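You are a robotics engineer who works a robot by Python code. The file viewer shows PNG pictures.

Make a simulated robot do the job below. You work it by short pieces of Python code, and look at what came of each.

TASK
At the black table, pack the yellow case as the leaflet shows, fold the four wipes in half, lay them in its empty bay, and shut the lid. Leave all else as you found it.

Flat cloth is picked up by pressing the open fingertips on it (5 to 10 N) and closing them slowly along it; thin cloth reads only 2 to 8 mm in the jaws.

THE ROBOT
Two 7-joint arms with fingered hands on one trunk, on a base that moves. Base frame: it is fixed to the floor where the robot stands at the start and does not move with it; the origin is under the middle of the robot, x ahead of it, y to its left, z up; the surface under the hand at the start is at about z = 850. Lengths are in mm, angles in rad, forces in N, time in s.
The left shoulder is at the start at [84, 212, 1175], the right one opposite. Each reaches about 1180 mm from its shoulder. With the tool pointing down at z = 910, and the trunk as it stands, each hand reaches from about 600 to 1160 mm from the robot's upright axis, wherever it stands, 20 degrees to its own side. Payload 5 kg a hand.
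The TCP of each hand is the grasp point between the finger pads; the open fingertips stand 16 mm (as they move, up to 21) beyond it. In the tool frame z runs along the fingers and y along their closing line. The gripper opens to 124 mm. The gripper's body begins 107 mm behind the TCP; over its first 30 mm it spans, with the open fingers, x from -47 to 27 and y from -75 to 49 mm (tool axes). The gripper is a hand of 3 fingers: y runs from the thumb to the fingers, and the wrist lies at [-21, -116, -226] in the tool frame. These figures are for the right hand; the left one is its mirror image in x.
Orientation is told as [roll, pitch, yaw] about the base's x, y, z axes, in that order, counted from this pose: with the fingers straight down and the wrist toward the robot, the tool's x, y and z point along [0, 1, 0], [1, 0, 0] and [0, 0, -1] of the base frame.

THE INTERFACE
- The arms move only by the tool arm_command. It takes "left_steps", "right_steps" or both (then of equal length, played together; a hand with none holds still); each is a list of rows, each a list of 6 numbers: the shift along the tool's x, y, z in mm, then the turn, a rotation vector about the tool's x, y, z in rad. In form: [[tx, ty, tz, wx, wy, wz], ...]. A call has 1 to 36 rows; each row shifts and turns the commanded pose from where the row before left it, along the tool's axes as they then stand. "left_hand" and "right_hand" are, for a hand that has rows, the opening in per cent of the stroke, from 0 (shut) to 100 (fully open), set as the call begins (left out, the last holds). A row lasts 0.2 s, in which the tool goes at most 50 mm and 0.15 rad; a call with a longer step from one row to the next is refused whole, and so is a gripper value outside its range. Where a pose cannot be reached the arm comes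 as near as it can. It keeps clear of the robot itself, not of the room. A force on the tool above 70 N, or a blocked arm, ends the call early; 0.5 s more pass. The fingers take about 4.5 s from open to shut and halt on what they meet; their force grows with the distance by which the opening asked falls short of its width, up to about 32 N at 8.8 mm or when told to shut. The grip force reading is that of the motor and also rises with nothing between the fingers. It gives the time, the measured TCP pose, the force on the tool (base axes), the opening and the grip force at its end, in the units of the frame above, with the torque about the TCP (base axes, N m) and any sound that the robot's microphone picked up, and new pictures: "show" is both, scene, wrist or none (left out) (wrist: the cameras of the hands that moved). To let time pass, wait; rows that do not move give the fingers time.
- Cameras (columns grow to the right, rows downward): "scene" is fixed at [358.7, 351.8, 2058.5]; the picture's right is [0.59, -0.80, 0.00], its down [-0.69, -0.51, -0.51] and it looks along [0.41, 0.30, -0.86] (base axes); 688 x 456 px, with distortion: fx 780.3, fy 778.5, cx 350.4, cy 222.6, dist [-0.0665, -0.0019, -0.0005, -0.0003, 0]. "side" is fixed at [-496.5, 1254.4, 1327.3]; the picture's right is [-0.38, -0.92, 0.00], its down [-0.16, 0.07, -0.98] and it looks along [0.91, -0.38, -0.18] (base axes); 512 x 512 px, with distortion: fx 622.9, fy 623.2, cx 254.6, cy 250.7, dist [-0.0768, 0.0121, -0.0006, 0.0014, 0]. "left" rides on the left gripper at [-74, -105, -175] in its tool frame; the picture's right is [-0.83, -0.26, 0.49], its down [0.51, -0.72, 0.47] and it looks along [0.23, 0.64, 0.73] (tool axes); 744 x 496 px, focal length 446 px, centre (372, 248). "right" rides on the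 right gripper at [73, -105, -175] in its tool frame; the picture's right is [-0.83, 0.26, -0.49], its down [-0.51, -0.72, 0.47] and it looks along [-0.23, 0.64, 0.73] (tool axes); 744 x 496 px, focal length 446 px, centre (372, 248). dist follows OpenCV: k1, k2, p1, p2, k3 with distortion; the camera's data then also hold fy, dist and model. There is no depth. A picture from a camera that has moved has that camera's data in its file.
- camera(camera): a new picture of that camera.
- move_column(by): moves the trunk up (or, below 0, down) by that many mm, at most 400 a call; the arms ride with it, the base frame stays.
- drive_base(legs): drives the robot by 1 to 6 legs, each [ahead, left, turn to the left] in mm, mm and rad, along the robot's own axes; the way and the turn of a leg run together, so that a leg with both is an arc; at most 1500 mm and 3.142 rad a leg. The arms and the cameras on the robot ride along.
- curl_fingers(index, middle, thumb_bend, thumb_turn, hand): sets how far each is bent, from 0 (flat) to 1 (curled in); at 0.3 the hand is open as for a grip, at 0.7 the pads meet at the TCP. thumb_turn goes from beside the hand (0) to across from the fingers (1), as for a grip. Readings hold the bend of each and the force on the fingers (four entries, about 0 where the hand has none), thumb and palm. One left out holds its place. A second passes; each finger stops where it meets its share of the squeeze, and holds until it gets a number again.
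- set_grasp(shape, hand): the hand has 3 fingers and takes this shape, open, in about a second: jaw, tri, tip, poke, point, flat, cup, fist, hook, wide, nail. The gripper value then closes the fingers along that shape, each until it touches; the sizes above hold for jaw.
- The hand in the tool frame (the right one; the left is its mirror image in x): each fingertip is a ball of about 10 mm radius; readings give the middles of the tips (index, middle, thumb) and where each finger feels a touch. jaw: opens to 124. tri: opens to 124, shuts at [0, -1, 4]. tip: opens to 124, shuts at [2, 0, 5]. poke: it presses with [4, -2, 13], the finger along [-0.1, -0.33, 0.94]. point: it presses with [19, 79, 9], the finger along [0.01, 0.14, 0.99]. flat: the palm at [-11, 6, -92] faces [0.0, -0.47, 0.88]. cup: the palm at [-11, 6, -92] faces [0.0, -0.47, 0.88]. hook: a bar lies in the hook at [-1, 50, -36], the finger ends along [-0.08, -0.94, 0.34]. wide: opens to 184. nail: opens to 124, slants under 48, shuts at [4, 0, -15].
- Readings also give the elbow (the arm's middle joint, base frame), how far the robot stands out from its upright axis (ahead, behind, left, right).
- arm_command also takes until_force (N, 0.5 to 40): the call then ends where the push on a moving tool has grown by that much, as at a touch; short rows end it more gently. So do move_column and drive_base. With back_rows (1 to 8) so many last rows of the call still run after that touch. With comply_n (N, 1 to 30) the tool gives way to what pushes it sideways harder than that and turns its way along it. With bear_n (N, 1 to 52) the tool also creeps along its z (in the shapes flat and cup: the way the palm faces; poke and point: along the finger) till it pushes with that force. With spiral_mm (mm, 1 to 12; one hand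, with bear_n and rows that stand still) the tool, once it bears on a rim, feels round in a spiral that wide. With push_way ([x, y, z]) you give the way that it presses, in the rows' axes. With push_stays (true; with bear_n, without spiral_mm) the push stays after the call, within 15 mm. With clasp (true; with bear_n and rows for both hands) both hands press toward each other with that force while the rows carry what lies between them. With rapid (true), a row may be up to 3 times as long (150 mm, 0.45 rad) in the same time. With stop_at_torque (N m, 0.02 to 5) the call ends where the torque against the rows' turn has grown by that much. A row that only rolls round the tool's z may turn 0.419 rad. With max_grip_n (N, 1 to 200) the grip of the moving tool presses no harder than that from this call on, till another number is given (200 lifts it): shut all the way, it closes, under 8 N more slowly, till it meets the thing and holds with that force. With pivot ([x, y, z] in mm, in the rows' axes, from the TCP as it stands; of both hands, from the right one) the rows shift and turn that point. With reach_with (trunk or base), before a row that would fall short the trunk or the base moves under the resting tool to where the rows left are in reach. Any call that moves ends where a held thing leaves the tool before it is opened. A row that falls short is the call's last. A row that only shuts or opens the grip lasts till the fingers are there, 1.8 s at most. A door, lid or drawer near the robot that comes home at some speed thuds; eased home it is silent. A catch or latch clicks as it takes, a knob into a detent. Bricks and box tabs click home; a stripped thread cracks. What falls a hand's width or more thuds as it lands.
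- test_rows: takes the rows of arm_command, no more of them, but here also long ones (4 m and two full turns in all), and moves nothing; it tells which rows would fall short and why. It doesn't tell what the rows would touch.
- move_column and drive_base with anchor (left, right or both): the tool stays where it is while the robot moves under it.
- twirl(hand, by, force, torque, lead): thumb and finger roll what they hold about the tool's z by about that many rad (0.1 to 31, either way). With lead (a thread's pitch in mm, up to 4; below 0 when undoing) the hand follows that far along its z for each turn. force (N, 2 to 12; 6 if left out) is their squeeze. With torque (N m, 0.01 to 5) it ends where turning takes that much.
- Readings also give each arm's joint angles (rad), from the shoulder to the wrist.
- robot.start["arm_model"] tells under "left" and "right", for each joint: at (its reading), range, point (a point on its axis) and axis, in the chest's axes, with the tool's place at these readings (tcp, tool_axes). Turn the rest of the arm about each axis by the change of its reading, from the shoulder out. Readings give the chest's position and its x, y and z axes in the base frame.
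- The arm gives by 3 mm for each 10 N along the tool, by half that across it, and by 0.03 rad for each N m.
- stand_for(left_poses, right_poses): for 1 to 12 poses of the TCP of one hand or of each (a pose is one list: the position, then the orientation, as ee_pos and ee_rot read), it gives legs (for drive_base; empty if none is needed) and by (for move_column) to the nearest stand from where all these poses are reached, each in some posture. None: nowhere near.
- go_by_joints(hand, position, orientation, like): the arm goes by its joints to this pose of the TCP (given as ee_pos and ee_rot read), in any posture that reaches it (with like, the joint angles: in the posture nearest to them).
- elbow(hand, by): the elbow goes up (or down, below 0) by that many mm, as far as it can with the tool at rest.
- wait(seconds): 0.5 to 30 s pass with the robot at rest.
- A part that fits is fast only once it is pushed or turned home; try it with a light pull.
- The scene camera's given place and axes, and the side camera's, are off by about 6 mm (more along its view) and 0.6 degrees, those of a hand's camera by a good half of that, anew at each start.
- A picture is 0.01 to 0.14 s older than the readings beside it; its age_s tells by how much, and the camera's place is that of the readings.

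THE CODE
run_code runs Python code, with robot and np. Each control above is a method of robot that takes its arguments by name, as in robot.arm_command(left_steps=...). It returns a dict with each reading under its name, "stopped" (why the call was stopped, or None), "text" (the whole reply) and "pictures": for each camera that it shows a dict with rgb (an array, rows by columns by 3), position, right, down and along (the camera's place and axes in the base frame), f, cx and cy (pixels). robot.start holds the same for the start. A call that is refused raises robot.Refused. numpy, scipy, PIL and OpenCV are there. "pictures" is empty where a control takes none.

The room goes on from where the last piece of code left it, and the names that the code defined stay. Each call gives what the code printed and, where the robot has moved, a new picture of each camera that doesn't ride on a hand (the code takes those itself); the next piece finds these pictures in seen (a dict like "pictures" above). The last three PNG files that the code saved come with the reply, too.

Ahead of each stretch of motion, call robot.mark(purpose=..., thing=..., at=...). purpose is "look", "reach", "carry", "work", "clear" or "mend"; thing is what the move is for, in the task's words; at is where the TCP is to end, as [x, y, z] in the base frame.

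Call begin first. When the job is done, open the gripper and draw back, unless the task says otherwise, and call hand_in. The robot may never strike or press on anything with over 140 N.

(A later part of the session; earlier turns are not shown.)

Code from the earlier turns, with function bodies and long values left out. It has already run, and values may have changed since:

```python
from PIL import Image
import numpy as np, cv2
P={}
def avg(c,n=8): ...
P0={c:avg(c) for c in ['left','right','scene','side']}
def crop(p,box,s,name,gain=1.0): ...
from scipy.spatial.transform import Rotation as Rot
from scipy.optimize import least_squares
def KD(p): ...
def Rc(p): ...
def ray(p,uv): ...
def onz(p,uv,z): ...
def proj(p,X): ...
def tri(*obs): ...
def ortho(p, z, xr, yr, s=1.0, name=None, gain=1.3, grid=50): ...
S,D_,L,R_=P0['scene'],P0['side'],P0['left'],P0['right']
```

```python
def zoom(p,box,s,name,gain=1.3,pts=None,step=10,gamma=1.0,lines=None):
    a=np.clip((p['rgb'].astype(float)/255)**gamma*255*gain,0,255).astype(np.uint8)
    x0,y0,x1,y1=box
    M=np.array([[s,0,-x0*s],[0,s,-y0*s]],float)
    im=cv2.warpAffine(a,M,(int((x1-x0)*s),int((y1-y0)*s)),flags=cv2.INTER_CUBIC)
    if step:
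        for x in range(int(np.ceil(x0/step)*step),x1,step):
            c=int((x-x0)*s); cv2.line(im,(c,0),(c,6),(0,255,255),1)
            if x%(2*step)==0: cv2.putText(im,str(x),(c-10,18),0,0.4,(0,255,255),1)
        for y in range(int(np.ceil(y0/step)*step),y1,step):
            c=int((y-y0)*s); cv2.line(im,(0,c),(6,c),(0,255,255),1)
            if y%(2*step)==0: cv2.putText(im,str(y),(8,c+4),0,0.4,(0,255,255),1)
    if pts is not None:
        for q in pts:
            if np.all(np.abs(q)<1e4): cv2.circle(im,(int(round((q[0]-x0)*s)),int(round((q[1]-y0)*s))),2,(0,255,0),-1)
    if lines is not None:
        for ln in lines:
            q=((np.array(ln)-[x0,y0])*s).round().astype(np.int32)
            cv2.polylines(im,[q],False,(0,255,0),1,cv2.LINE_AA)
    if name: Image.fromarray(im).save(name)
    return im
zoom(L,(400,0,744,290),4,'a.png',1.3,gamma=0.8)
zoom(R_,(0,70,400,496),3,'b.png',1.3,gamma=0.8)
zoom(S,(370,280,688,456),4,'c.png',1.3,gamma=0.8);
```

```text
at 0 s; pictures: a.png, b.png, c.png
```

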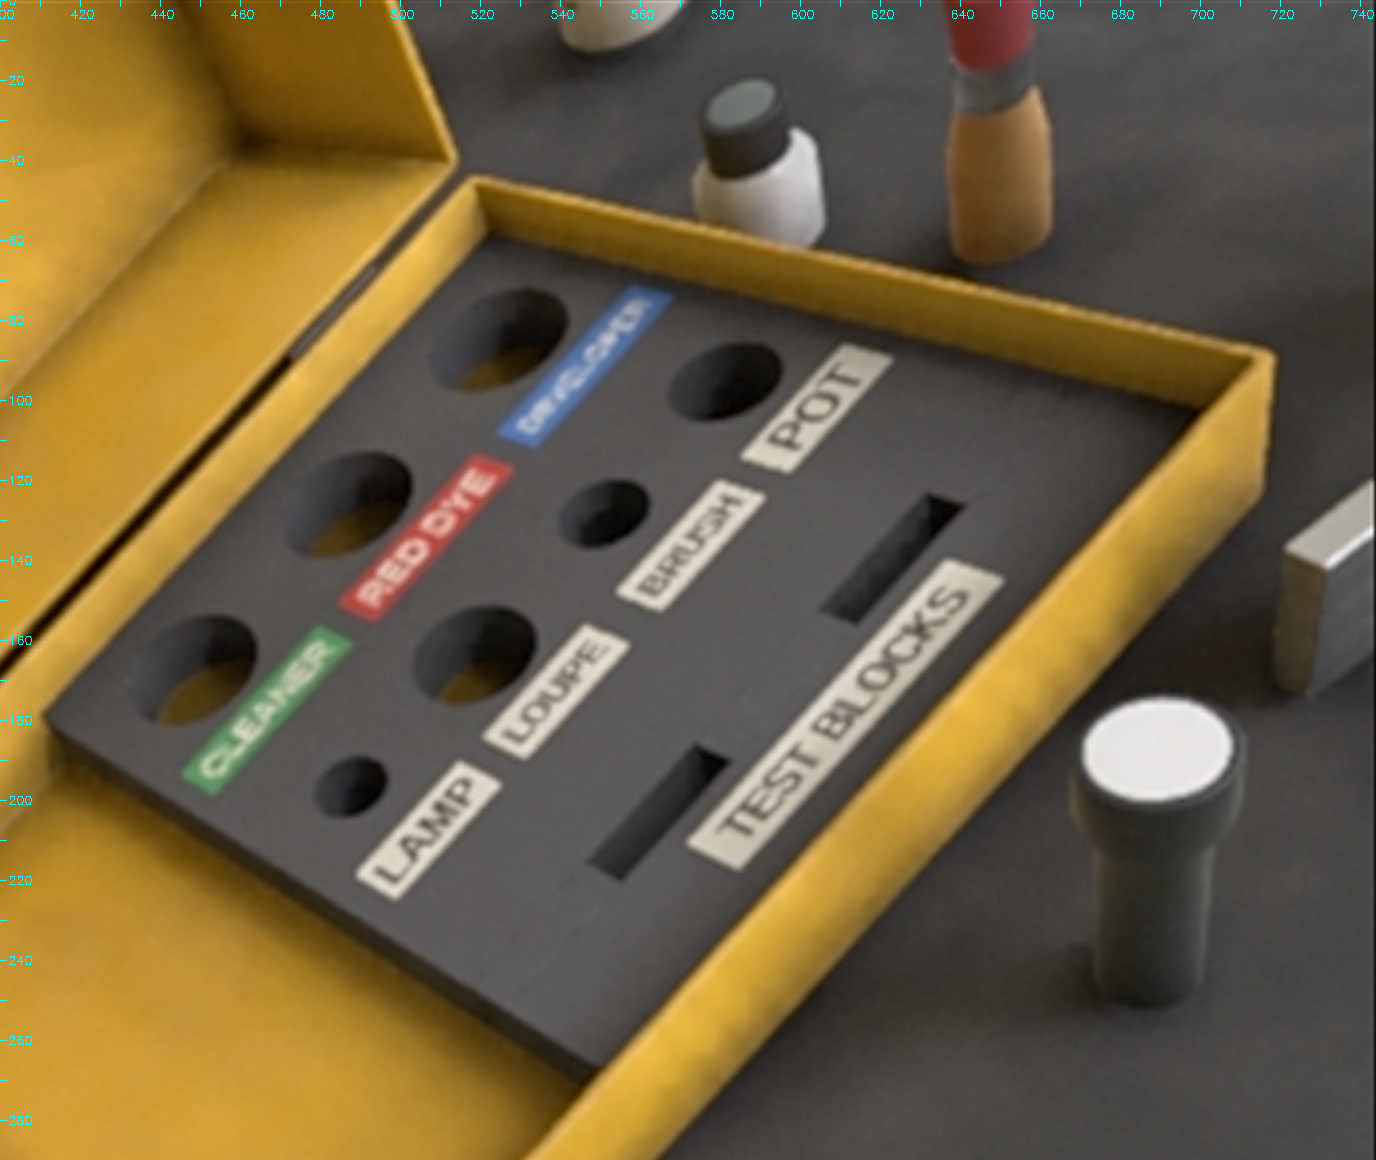

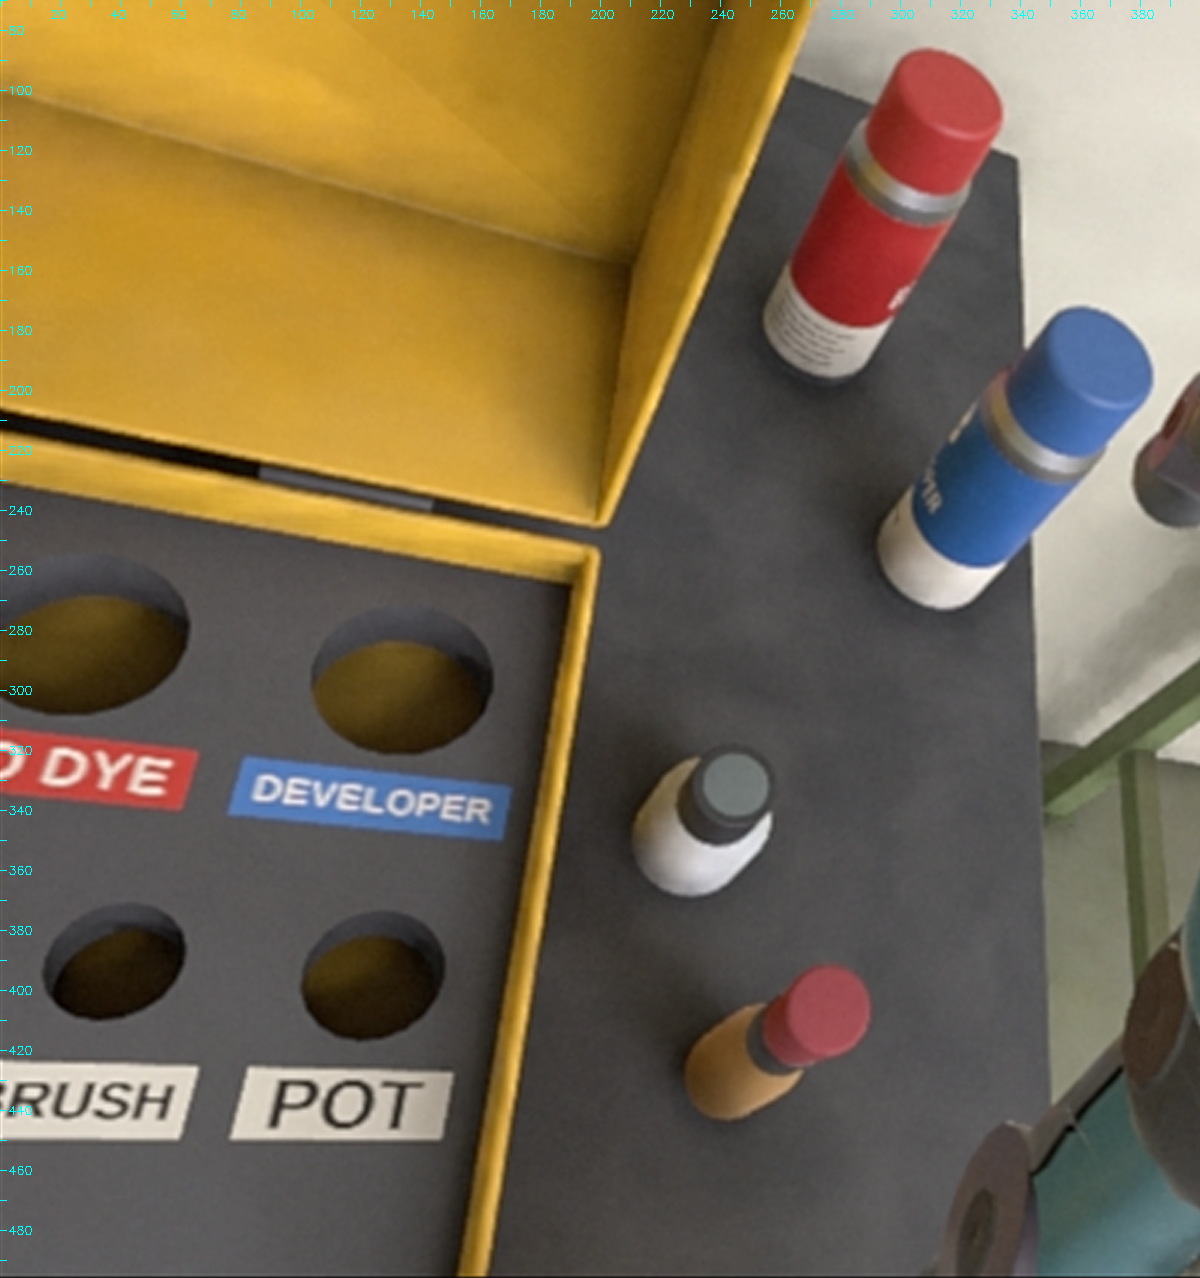

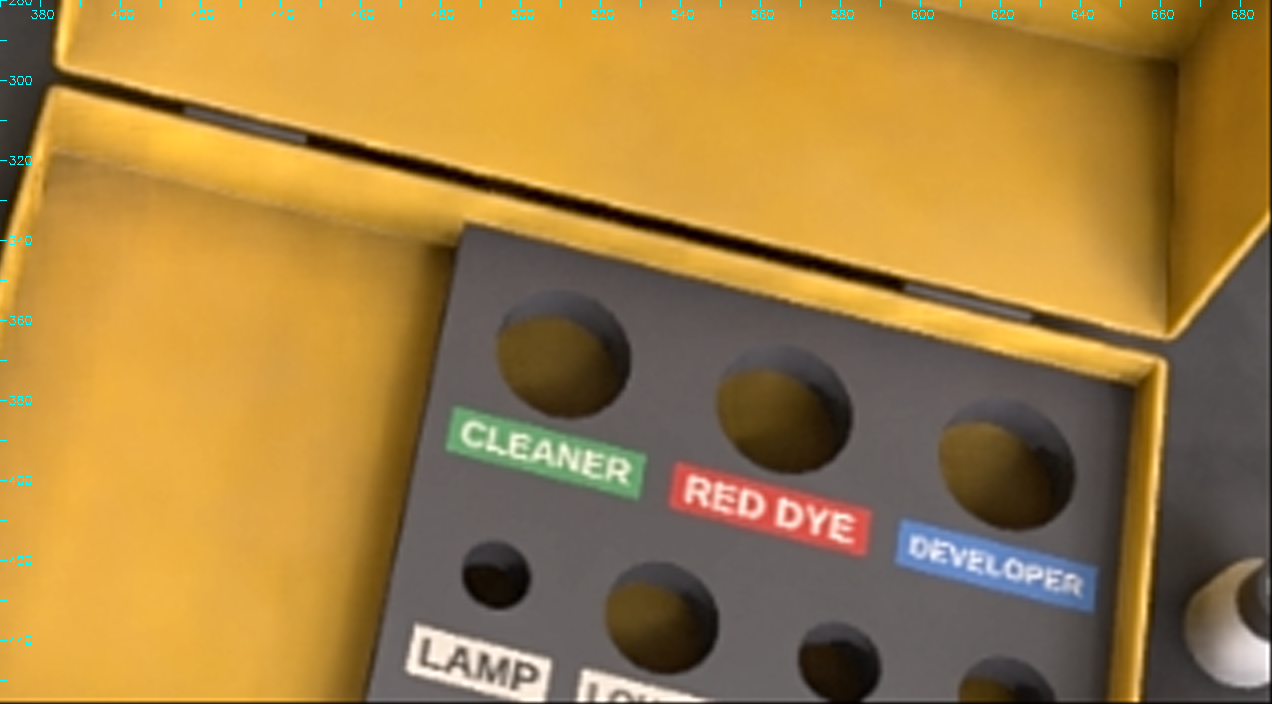

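```python
def zp(o,s,d,off=0.0): return {k:(o[0]+v[0]/s+off,o[1]+v[1]/s+off) for k,v in d.items()}
def lab(n,BL=None,BR=None,FR=None,FL=None): return {n+'_'+k:v for k,v in dict(BL=BL,BR=BR,FR=FR,FL=FL).items() if v is not None}
oL=zp((400,0),4,{**lab('dev',(498,433),(635,285),(675,296),(535,448)),**lab('red',(339,602),(477,454),(516,466),(373,620)),**lab('cle',(181,774),(322,626),(354,643),(212,796)),
 **lab('pot',(740,458),(848,344),(893,357),(787,474)),**lab('bru',(616,594),(724,479),(766,495),(657,613)),**lab('lou',(483,738),(590,623),(630,641),(521,759)),**lab('lam',(356,877),(464,760),(502,780),(394,900)),
 **lab('tes',(687,848),(952,559),(1004,579),(738,871)),**lab('sl',(586,864),(697,744),(731,761),(620,882)),**lab('sr',(821,611),(931,492),(968,505),(855,625)),
 'foam_BL':(42,716),'c_BR':(474,174),'c_FR':(1277,353),'l_HR':(459,161)})
oR=zp((0,70),3,{**lab('dev',(244,757),(512,786),(503,840),(228,814)),**lab('red',None,(198,750),(183,809)),**lab('pot',(246,1067),(454,1071),(443,1140),(229,1139)),**lab('bru',None,(199,1065),(181,1139)),'c_BR':(600,548),'l_HR':(608,527)})
oS=zp((370,280),4,{**lab('cle',(455,406),(648,454),(640,499),(445,450)),**lab('red',(676,461),(872,510),(866,556),(668,506)),**lab('dev',(901,519),(1098,568),(1095,612),(894,562)),**lab('lam',(416,625),(551,659),None,(405,671)),**lab('lou',(583,669)),
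 'foam_BL':(466,222),'c_BL':(49,86),'c_BR':(1168,362),'l_HL':(55,68),'l_HR':(1173,340)})
oD=zp((230,150),5,{'c_BL':(256,808),'c_FL':(780,950),'c_BR':(782,660),'b_FL':(778,1083),'b_BL':(256,921),'l_HL':(249,798),'l_HR':(775,645),'l_TLF':(213,176),'l_TLB':(24,187),'l_TRF':(754,134),'l_BLB':(62,770),'foam_BL':(491,791)},-0.4)
zoom(L,(130,70,530,410),3.5,'a.png',1.3,gamma=0.8)
zoom(S,(280,90,688,320),3.5,'b.png',1.3,gamma=0.8)
zoom(D_,(0,320,480,512),3,'c.png',1.3,gamma=0.8);
```

```text
at 0 s; pictures: a.png, b.png, c.png
```

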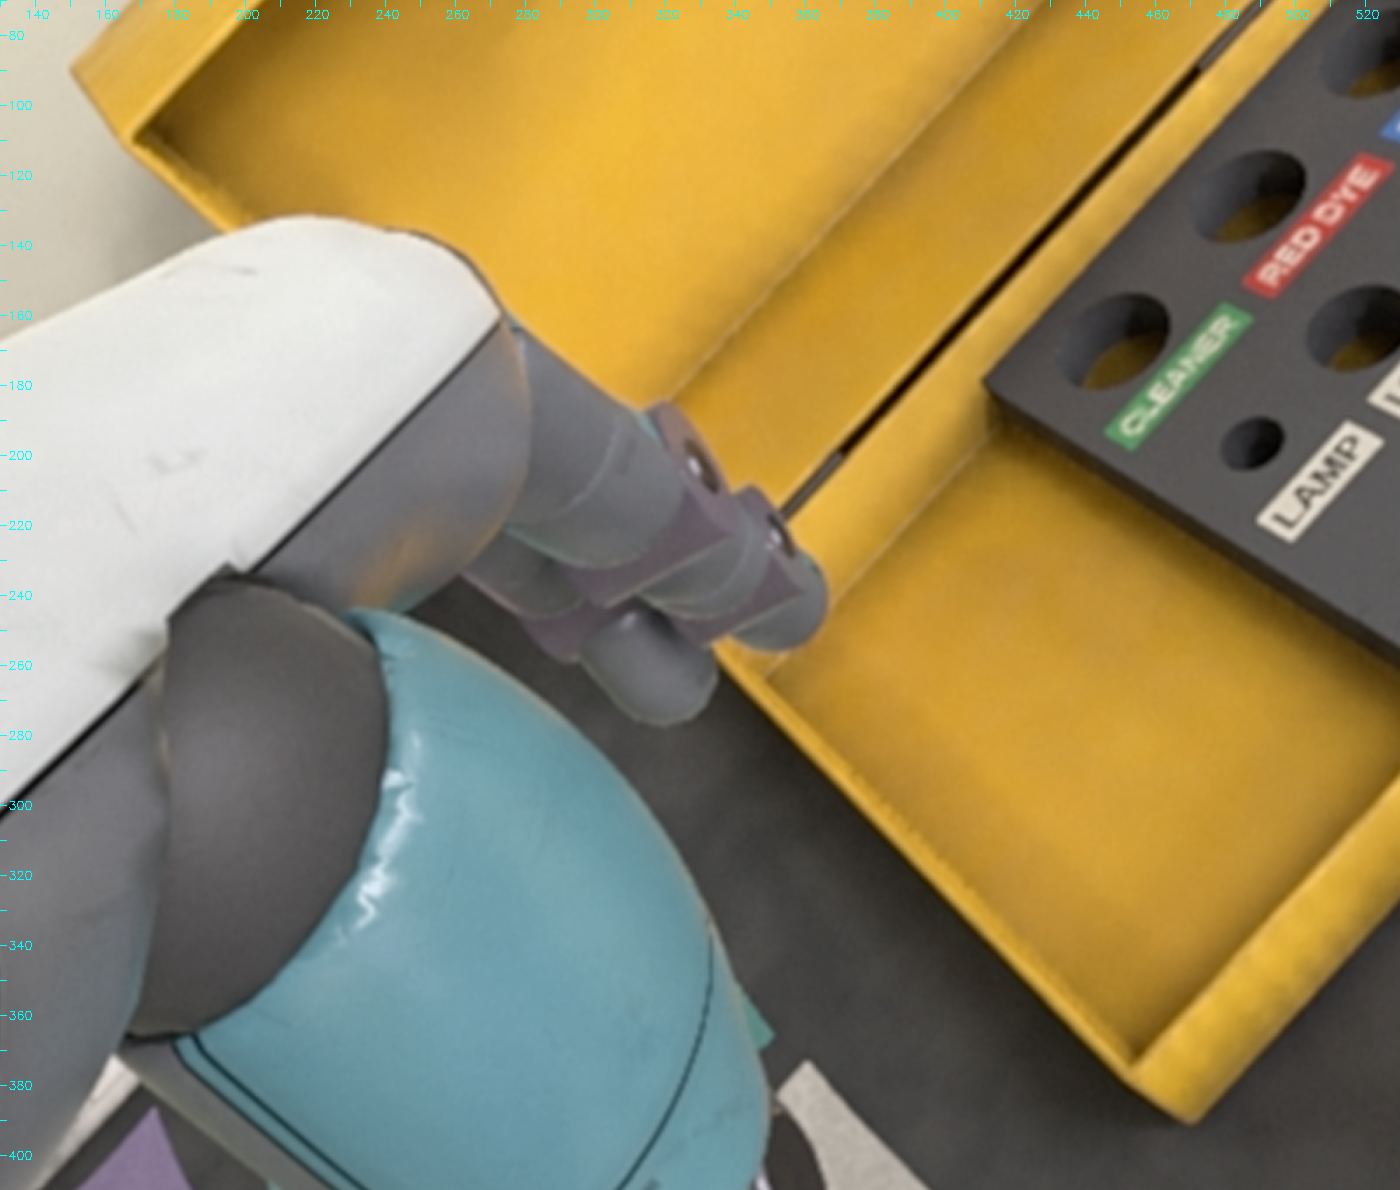

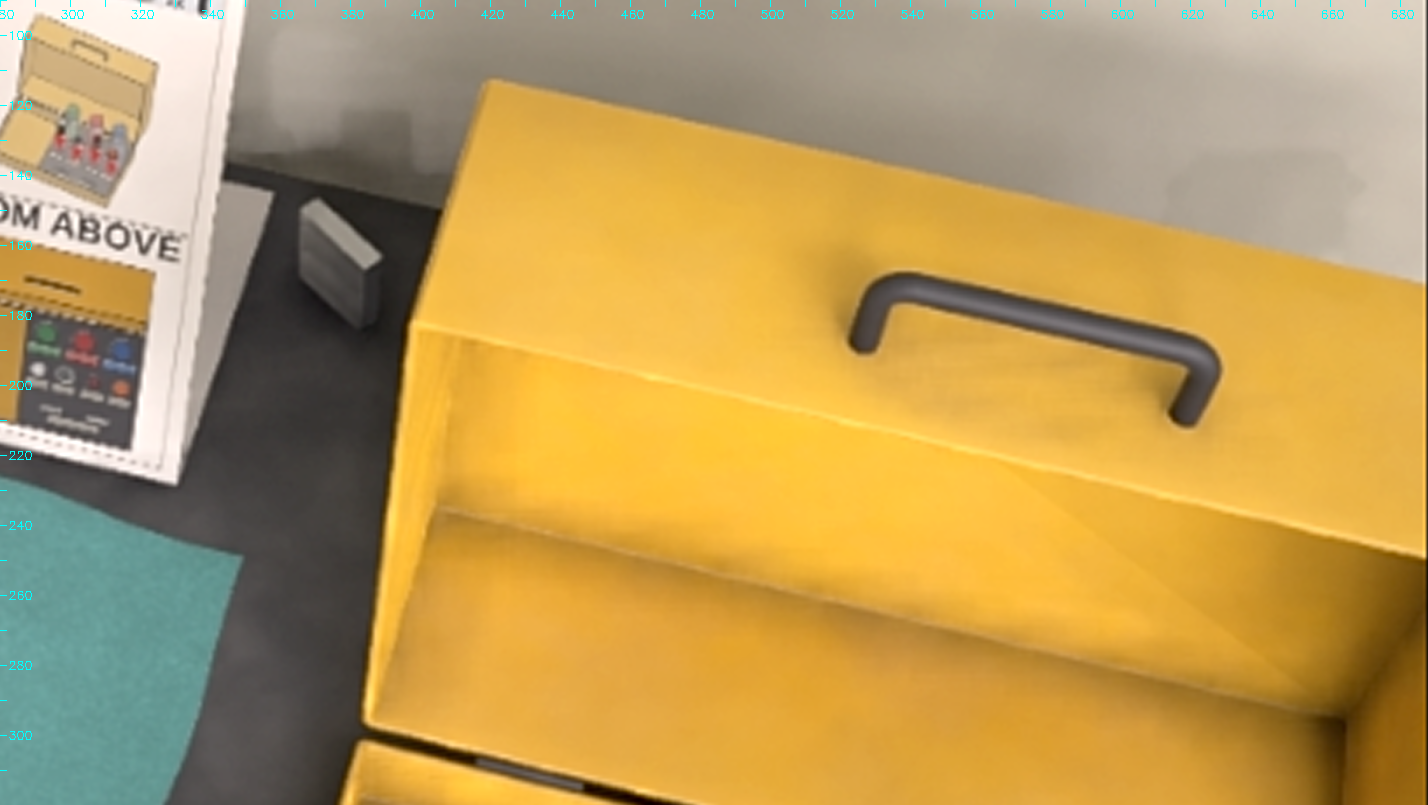

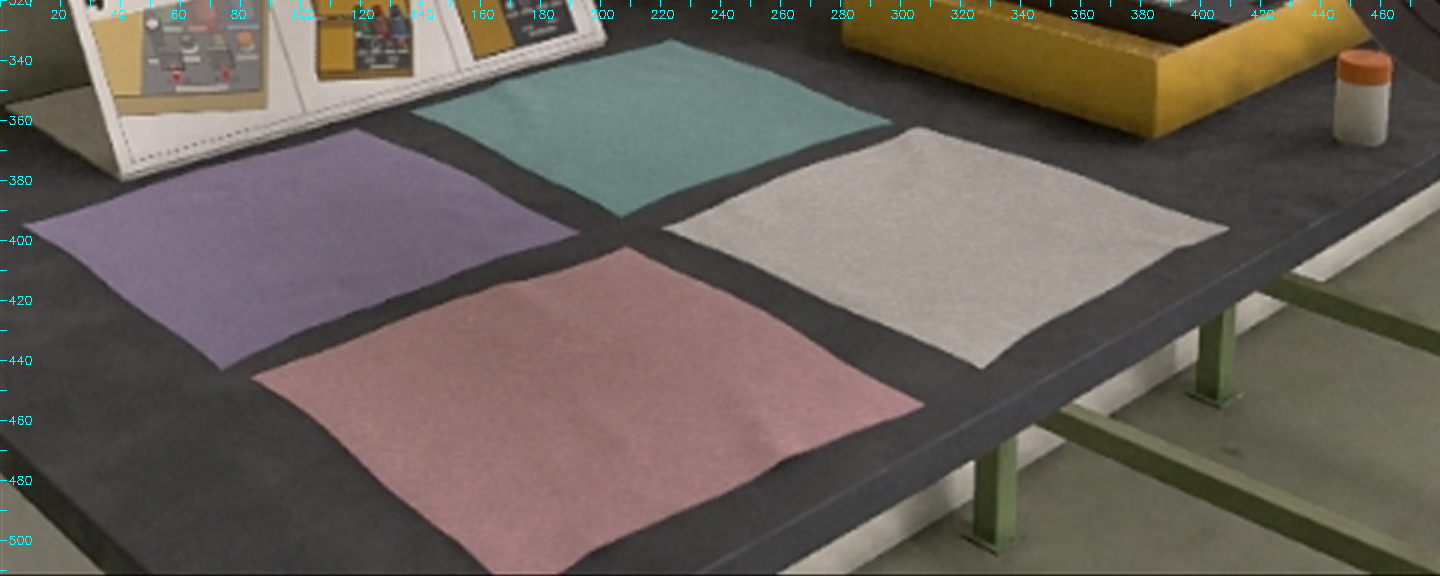

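```python
oL.update(zp((130,70),3.5,{'l_TLB':(70,68),'l_TLF':(120,143),'c_FL':(1130,1080),'b_FL':(1192,1125),'teal_FR':(775,1035),'white_BR':(807,1061),'purp_BR':(154,1108)}))
oS.update(zp((280,90),3.5,{'l_TLB':(487,78),'l_TLF':(412,321),'teal_BR':(245,556),'leaf_BR':(178,485)}))
oS.update(zp((0,0),2,{'teal_FR':(604,758),'teal_FL':(321,672),'teal_BL':(437,428),'white_BR':(601,785),'white_BL':(309,711),'purp_FR':(281,665),'purp_FL':(16,597),'purp_BL':(138,361),'purp_BR':(388,417),'pink_BR':(271,707),'pink_BL':(10,618),'leaf_BL':(230,354),'leaf_TL':(226,40),'leaf_TR':(707,137)},-0.25))
oD.update(zp((0,320),3,{'teal_FR':(894,122),'teal_FL':(622,217),'teal_BL':(410,112),'teal_BR':(672,39),'white_BR':(917,126),'white_BL':(661,229),'white_FR':(1231,229),'white_FL':(983,369),'purp_FR':(581,233),'purp_FL':(222,371),'purp_BL':(20,228),'purp_BR':(356,128),'pink_BR':(628,247),'pink_BL':(249,377),'pink_FR':(926,405),'leaf_BL':(121,181),'leaf_BR':(607,42)}))
oD.update(zp((0,210),6,{'leaf_TL':(6,188),'leaf_TR':(976,69)},-0.42))
TH=np.radians(21.5)
def T2B(q,th=None):
    th=TH if th is None else th
    q=np.array(q,float);c,s=np.cos(th),np.sin(th)
    return np.stack([q[...,0]*c-q[...,1]*s,q[...,0]*s+q[...,1]*c,q[...,2]],-1)
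def B2T(q): return T2B(q,-TH)
def adj(p,d):
    q=dict(p); R=Rc(p)@Rot.from_rotvec(d[3:6]).as_matrix()
    q['position']=np.array(p['position'])+Rc(p)@d[:3]; q['right'],q['down'],q['along']=R.T; return q
views=[(S,oS,5,0.009),(D_,oD,5,0.009),(L,oL,3.5,0.007),(R_,oR,3.5,0.007)]
names=sorted({k for v in views for k in v[1]})
foam=[n for n in names if n[:3] in('dev','red','cle','pot','bru','lou','lam','tes','sl_','sr_','foa')]
cloth=[n for n in names if n[:4] in('teal','whit','purp','pink')]
def init(n):
    ob=[(v[0],v[1][n]) for v in views if n in v[1]]
    if n in foam: return onz(*ob[0],885)
    if n in cloth or n[:2]=='b_': return onz(*ob[0],851)
    if n[:2]=='c_': return onz(*ob[0],908)
    if len(ob)>1: return tri(*ob)[0]
    return None
X0={n:init(n) for n in names}; names=[n for n in names if X0[n] is not None]
def res(x):
    cams=x[:24].reshape(4,6); zf,zt,zc=x[24:27]; X=dict(zip(names,x[27:].reshape(-1,3)))
    r=[]
    for (p,o,sp,sr),d in zip(views,cams):
        q=adj(p,d); ks=[k for k in o if k in X]
        r+=list(((proj(q,[X[k] for k in ks])-np.array([o[k] for k in ks])-0.5)/0.5).ravel())
        r+=list(d[:3]/sp)+list(d[3:]/sr)
    for n in names:
        if n in foam: r.append((X[n][2]-zf)/0.1)
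        if n in cloth: r.append((X[n][2]-zt-1.5)/1)
        if n[:2]=='b_': r.append((X[n][2]-zt)/0.5)
        if n[:2]=='c_': r.append((X[n][2]-zc)/0.3)
    r.append((zt-850)/3)
    return np.array(r)
x0=np.r_[np.zeros(24),885,850,908,np.concatenate([X0[n] for n in names])]
sol=least_squares(res,x0,loss='soft_l1',x_scale=np.r_[np.tile([1,1,1,.002,.002,.002],4),np.ones(len(x0)-24)])
x=sol.x;print(np.sqrt(np.mean(res(x)**2)));cams=x[:24].reshape(4,6)
print(cams[:,:3],np.degrees(cams[:,3:]).round(2).tolist(),x[24:27])
X=dict(zip(names,x[27:].reshape(-1,3)))
d=X['c_BL']-X['c_BR'];print(np.degrees(np.arctan2(-d[0],d[1])));d=X['c_FL']-X['c_FR'];print(np.degrees(np.arctan2(-d[0],d[1])))
for n in names: print(n,B2T(X[n]))
```

```text
0.49505770245660835
[[-3.3  0.6 -1.8]
 [-2.6 -1.5  1.5]
 [ 0.5 -4.2 -8.9]
 [-6.6  1.4 10.4]] [[-0.18, -0.36, -0.34], [-0.25, 0.46, 0.34], [0.54, -0.39, -0.36], [-0.12, -0.16, -0.11]] [887.9 850.  910.9]
21.521423150352547
21.398990593170478
b_BL [999.2 279.4 850. ]
b_FL [690.8 290.7 850.3]
bru_BL [816.7 -25.7 887.9]
bru_BR [817.  -78.7 887.9]
bru_FL [799.4 -24.9 887.9]
bru_FR [798.6 -78.9 887.9]
c_BL [987.4 292.3 911. ]
c_BR [ 987.6 -157.3  910.9]
c_FL [690.6 290.8 910.9]
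c_FR [ 689.9 -157.3  910.9]
cle_BL [906.1 107.3 887.9]
cle_BR [905.6  30.7 887.8]
cle_FL [887.6 108.  887.9]
cle_FR [887.6  31.1 887.8]
dev_BL [905.5 -68.3 887.8]
dev_BR [ 905.7 -144.7  887.9]
dev_FL [887.6 -68.2 887.8]
dev_FR [ 887.6 -144.8  887.8]
foam_BL [983.1 117.2 887.8]
l_HL [993.1 291.5 916.3]
l_HR [ 994.  -157.8  915.8]
l_TLB [1149.7  289.9 1201.7]
l_TLF [1020.1  290.4 1212.6]
lam_BL [816.8 105.8 887.8]
lam_BR [817.   52.4 887.9]
lam_FL [798.9 106.  887.9]
lam_FR [799.8  51.8 887.9]
leaf_BL [1129.4  843.3  852.6]
leaf_BR [1129.   421.1  852.6]
leaf_TL [1277.4  840.4 1116.7]
leaf_TR [1278.4  420.8 1115.9]
lou_BL [816.8  41.5 887.9]
lou_BR [816.5 -12.2 887.9]
lou_FL [799.9  42.2 887.9]
lou_FR [799.7 -11.9 887.9]
pink_BL [828.5 916.5 851.8]
pink_BR [815.1 666.5 851.5]
pink_FR [562.3 684.5 851.5]
pot_BL [817.  -89.5 887.8]
pot_BR [ 816.9 -142.7  887.9]
pot_FL [798.7 -89.7 887.8]
pot_FR [ 798.6 -142.8  887.9]
purp_BL [1100.   925.2  852. ]
purp_BR [1104.7  674.9  851.9]
purp_FL [848.  921.8 850.5]
purp_FR [852.1 673.2 851.3]
red_BL [906.4  19.6 887.9]
red_BR [906.  -56.6 887.9]
red_FL [887.9  20.1 887.9]
red_FR [887.6 -57.2 887.9]
sl_BL [755.3  63.6 887.9]
sl_BR [755.1  11.5 887.9]
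sl_FL [742.3  63.5 887.9]
sl_FR [742.3  11.9 887.9]
sr_BL [754.5 -46.6 887.9]
sr_BR [754.3 -98.6 887.9]
sr_FL [742.4 -46.2 887.9]
sr_FR [741.7 -98.  887.9]
teal_BL [1105.7  627.6  851.6]
teal_BR [1098.6  377.2  851.7]
teal_FL [854.9 638.2 851.1]
teal_FR [846.5 388.8 850.7]
tes_BL [733.3  43.7 887.9]
tes_BR [733.2 -78.6 887.9]
tes_FL [715.8  42.9 887.9]
tes_FR [716.1 -77.7 887.9]
white_BL [820.5 634.7 851.6]
white_BR [825.5 384.7 851.3]
white_FL [565.7 634.6 851.5]
white_FR [569.  386.8 851.5]
at 0 s; pictures: none, as the robot has not moved
```

```python
dS,dD,dL,dR=cams
def half(p):
    q=dict(p); q['cx']=p['cx']-0.5; q['cy']=p['cy']-0.5; return q
Sa,Da,La,Ra=[half(adj(p,d)) for p,d in zip((S,D_,L,R_),cams)]
LM={n:X[n].copy() for n in names}
def orthoT(p,z,ur,vr,s=1.0,name=None,gain=1.3,grid=50,gamma=0.8):
    us=ur[1]-np.arange(int((ur[1]-ur[0])*s))/s; vs=vr[1]-np.arange(int((vr[1]-vr[0])*s))/s
    V,U=np.meshgrid(vs,us)
    pts=T2B(np.stack([U.ravel(),V.ravel(),np.full(U.size,float(z))],1))
    Xc=(pts-np.array(p['position']))@Rc(p)
    K,D=KD(p)
    xn=Xc[:,0]/Xc[:,2]; yn=Xc[:,1]/Xc[:,2]; r2=xn**2+yn**2
    k=1+D[0]*r2+D[1]*r2**2
    u=K[0,0]*(xn*k+2*D[2]*xn*yn+D[3]*(r2+2*xn**2))+K[0,2]; v=K[1,1]*(yn*k+D[2]*(r2+2*yn**2)+2*D[3]*xn*yn)+K[1,2]
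    bad=(Xc[:,2]<1)|(r2>2.5); u[bad]=-10
    im=cv2.remap(p['rgb'],u.reshape(U.shape).astype(np.float32),v.reshape(U.shape).astype(np.float32),cv2.INTER_CUBIC)
    im=np.clip((im.astype(float)/255)**gamma*255*gain,0,255).astype(np.uint8)
    if grid:
        ov=im.copy()
        gu=np.arange(np.ceil(ur[0]/grid)*grid,ur[1],grid); gv=np.arange(np.ceil(vr[0]/grid)*grid,vr[1],grid)
        for x in gu:
            r=int(round((ur[1]-x)*s)); cv2.line(ov,(0,r),(im.shape[1],r),(0,255,255),1)
        for y in gv:
            c=int(round((vr[1]-y)*s)); cv2.line(ov,(c,0),(c,im.shape[0]),(0,255,255),1)
        im=cv2.addWeighted(im,0.75,ov,0.25,0)
        for x in gu:
            r=int(round((ur[1]-x)*s)); cv2.putText(im,str(int(x)),(2,r-2),0,0.4,(255,255,0),1)
        for y in gv:
            c=int(round((vr[1]-y)*s)); cv2.putText(im,str(int(y)),(c+2,12),0,0.4,(255,255,0),1)
    if name: Image.fromarray(im).save(name)
    return im
orthoT(La,887.9,(700,1000),(-170,130),4,'a.png',grid=20)
orthoT(Sa,887.9,(780,1000),(-170,130),4,'b.png',grid=20)
# tops
for n,ob in dict(loupe=[(La,(400+742/4,105/4)),(Ra,(735/3,70+784/3))],blue=[(Ra,(1097/3,70+361/3)),(Da,(230+846/5-.4,150+434/5-.4))],
   brush=[(Ra,(828/3,70+1011/3)),(Da,(230+1108/5-.4,150+601/5-.4))],pot=[(La,(599,364)),(Da,(230+1127/5-.4,150+946/5-.4))]).items():
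    Xx,e=tri(*ob); print(n,B2T(Xx),e)
for n,(p,uv) in dict(red=(Ra,(817/3,70+330/3)),blue=(Ra,(940/3,70+548/3)),brush=(Ra,(730/3,70+1075/3)),lamp=(La,(400+1148/4,968/4)),blk_a=(La,(400+1308/4,697/4)),blk_b=(La,(400+1276/4,672/4)),
   blk2_a=(Sa,(280+361/3.5,90+329/3.5)),blk2_b=(Sa,(280+299/3.5,90+270/3.5))).items():
    print(n,B2T(onz(p,uv,850)))
for z in (895,900,905):
    print(z,[B2T(onz(Sa,(280+a/3.5,90+b/3.5),z)) for a,b in [(301,209),(317,198),(383,258),(367,270)]])
    print(z,[B2T(onz(La,(400+a/4,b/4),z)) for a,b in [(1285,549),(1324,570),(1374,481),(1374,523)]])
for z in (930,940,950): print(z,B2T(onz(La,(400+1158/4,749/4),z)))
```

```text
loupe [ 907.3 -212.2  910.2] [0.1, 0.1]
blue [1042.6 -302.2 1019. ] [0.3, 0.3]
brush [ 824.2 -232.8  957. ] [0.2, 0.2]
pot [592.  178.4 907.8] [0.5, 0.5]
red [1164.6 -247.8  850. ]
blue [1057.  -312.7  850. ]
brush [ 824.4 -234.4  850. ]
lamp [623.6  -1.9 850. ]
blk_a [640.8 -97.8 850. ]
blk_b [ 652.1 -102.2  850. ]
blk2_a [1248.4  354.6  850. ]
blk2_b [1276.6  396.1  850. ]
895 [array([1284.2,  397.7,  895. ]), array([1293.3,  391.4,  895. ]), array([1265.1,  348.6,  895. ]), array([1255.5,  354.8,  895. ])]
895 [array([ 657.1, -109.3,  895. ]), array([ 645.4, -106.4,  895. ]), array([ 651.6, -137.3,  895. ]), array([ 644. , -124.6,  895. ])]
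900 [array([1280.7,  396.9,  900. ]), array([1289.8,  390.6,  900. ]), array([1261.6,  348. ,  900. ]), array([1252.1,  354.1,  900. ])]
900 [array([ 655.1, -105.6,  900. ]), array([ 643.6, -102.8,  900. ]), array([ 649.8, -133.4,  900. ]), array([ 642.2, -120.8,  900. ])]
905 [array([1277.1,  396. ,  905. ]), array([1286.2,  389.8,  905. ]), array([1258.2,  347.4,  905. ]), array([1248.7,  353.5,  905. ])]
905 [array([ 653.2, -102. ,  905. ]), array([641.8, -99.2, 905. ]), array([ 647.9, -129.5,  905. ]), array([ 640.5, -117. ,  905. ])]
930 [633.4 -18.6 930. ]
940 [629.8 -12.7 940. ]
950 [626.2  -6.8 950. ]
at 0 s; pictures: a.png, b.png
```

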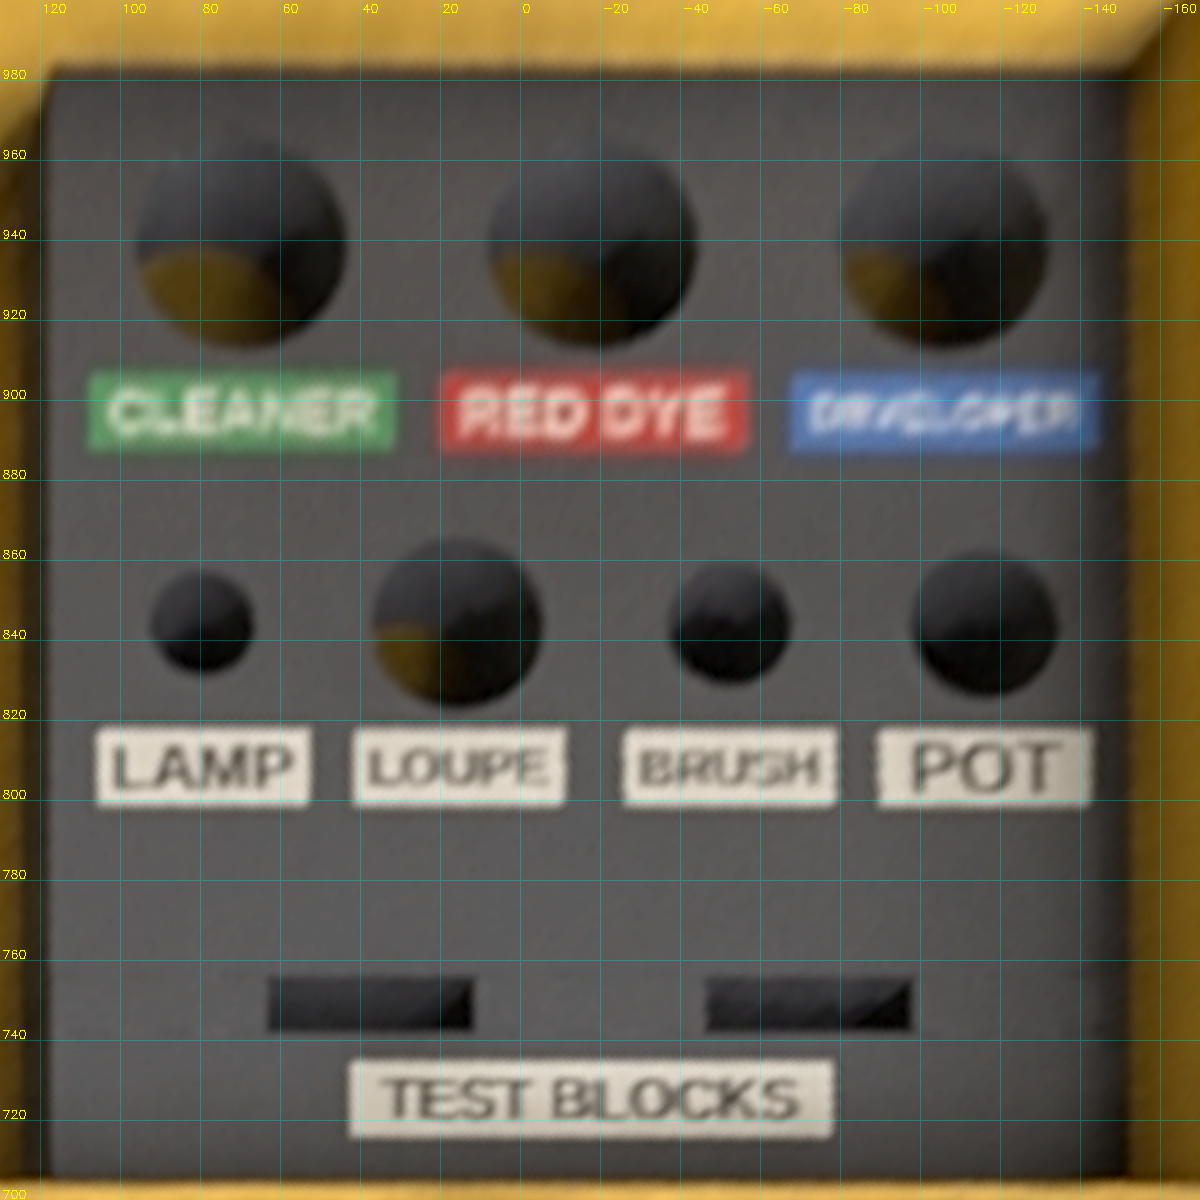

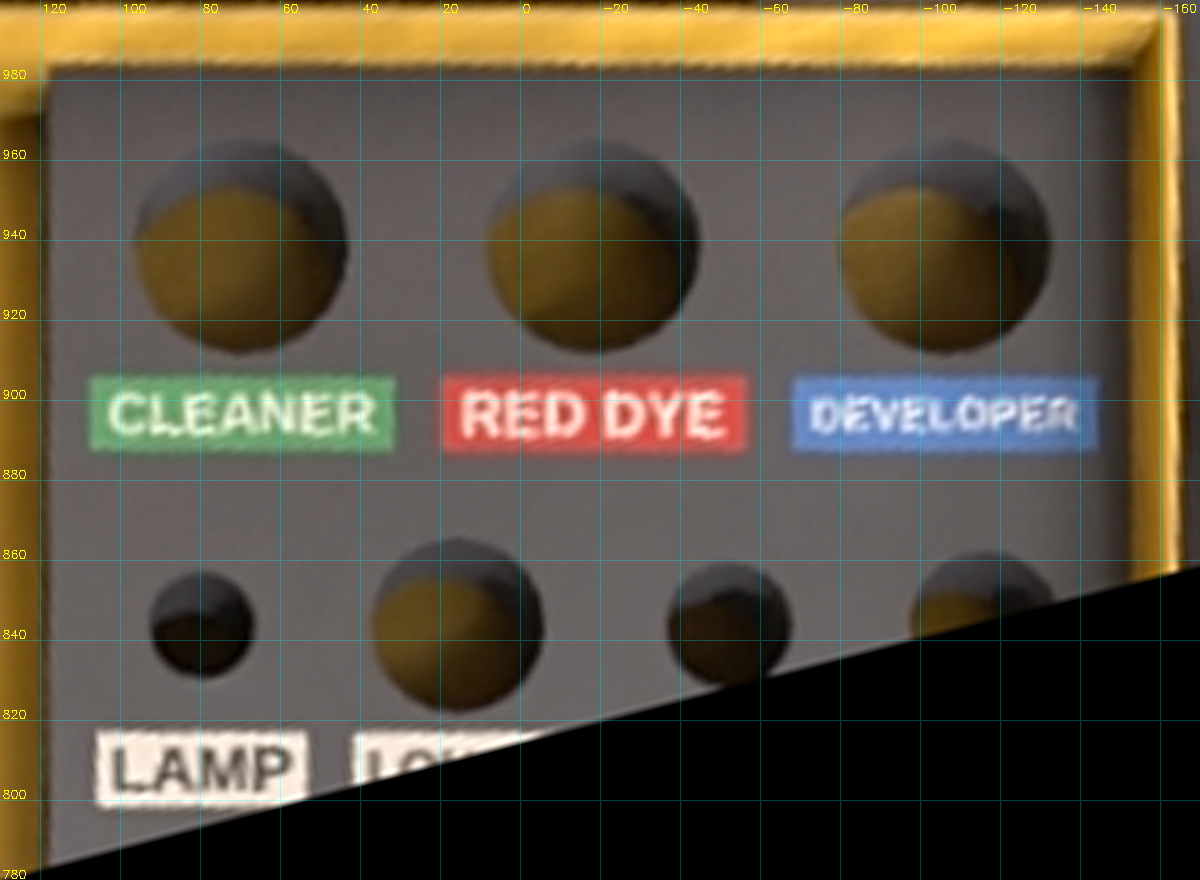

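```python
HOLE=dict(green=(938.3,69.5,53.3),red=(938.3,-18.3,53.3),blue=(938.3,-106.0,53.3),lamp=(844,79.4,26.3),loupe=(844,15.6,43),brush=(844,-52.4,31),pot=(844,-116,37))
def ring(p,cB,r,R=np.eye(3),n=48):
    a=np.linspace(0,2*np.pi,n+1); return proj(p,np.array(cB)+(np.stack([r*np.cos(a),r*np.sin(a),0*a],1))@R.T)
def revo(p,uv,prof,z0=850):
    return [ring(p,T2B([uv[0],uv[1],z0+h]),r) for h,r in prof]
def fitring(p,pts,z=None,r=None,x0=None,other=None):
    # pts on a level circle -> centre (table frame), radius
    Q=np.array([B2T(onz(p,q,z))[:2] for q in pts])
    f=lambda x:np.linalg.norm(Q-x[:2],axis=1)-(x[2] if r is None else r)
    s=least_squares(f,np.r_[Q.mean(0) if x0 is None else x0,20.]); return s.x,np.abs(s.fun).max()
zoom(Ra,(240,70,400,290),6,'a.png',1.3,gamma=0.8)
zoom(Ra,(195,305,305,455),8,'b.png',1.3,gamma=0.8)
zoom(Da,(375,225,475,380),8,'c.png',1.4,gamma=0.8);
```

```text
at 0 s; pictures: a.png, b.png, c.png
```

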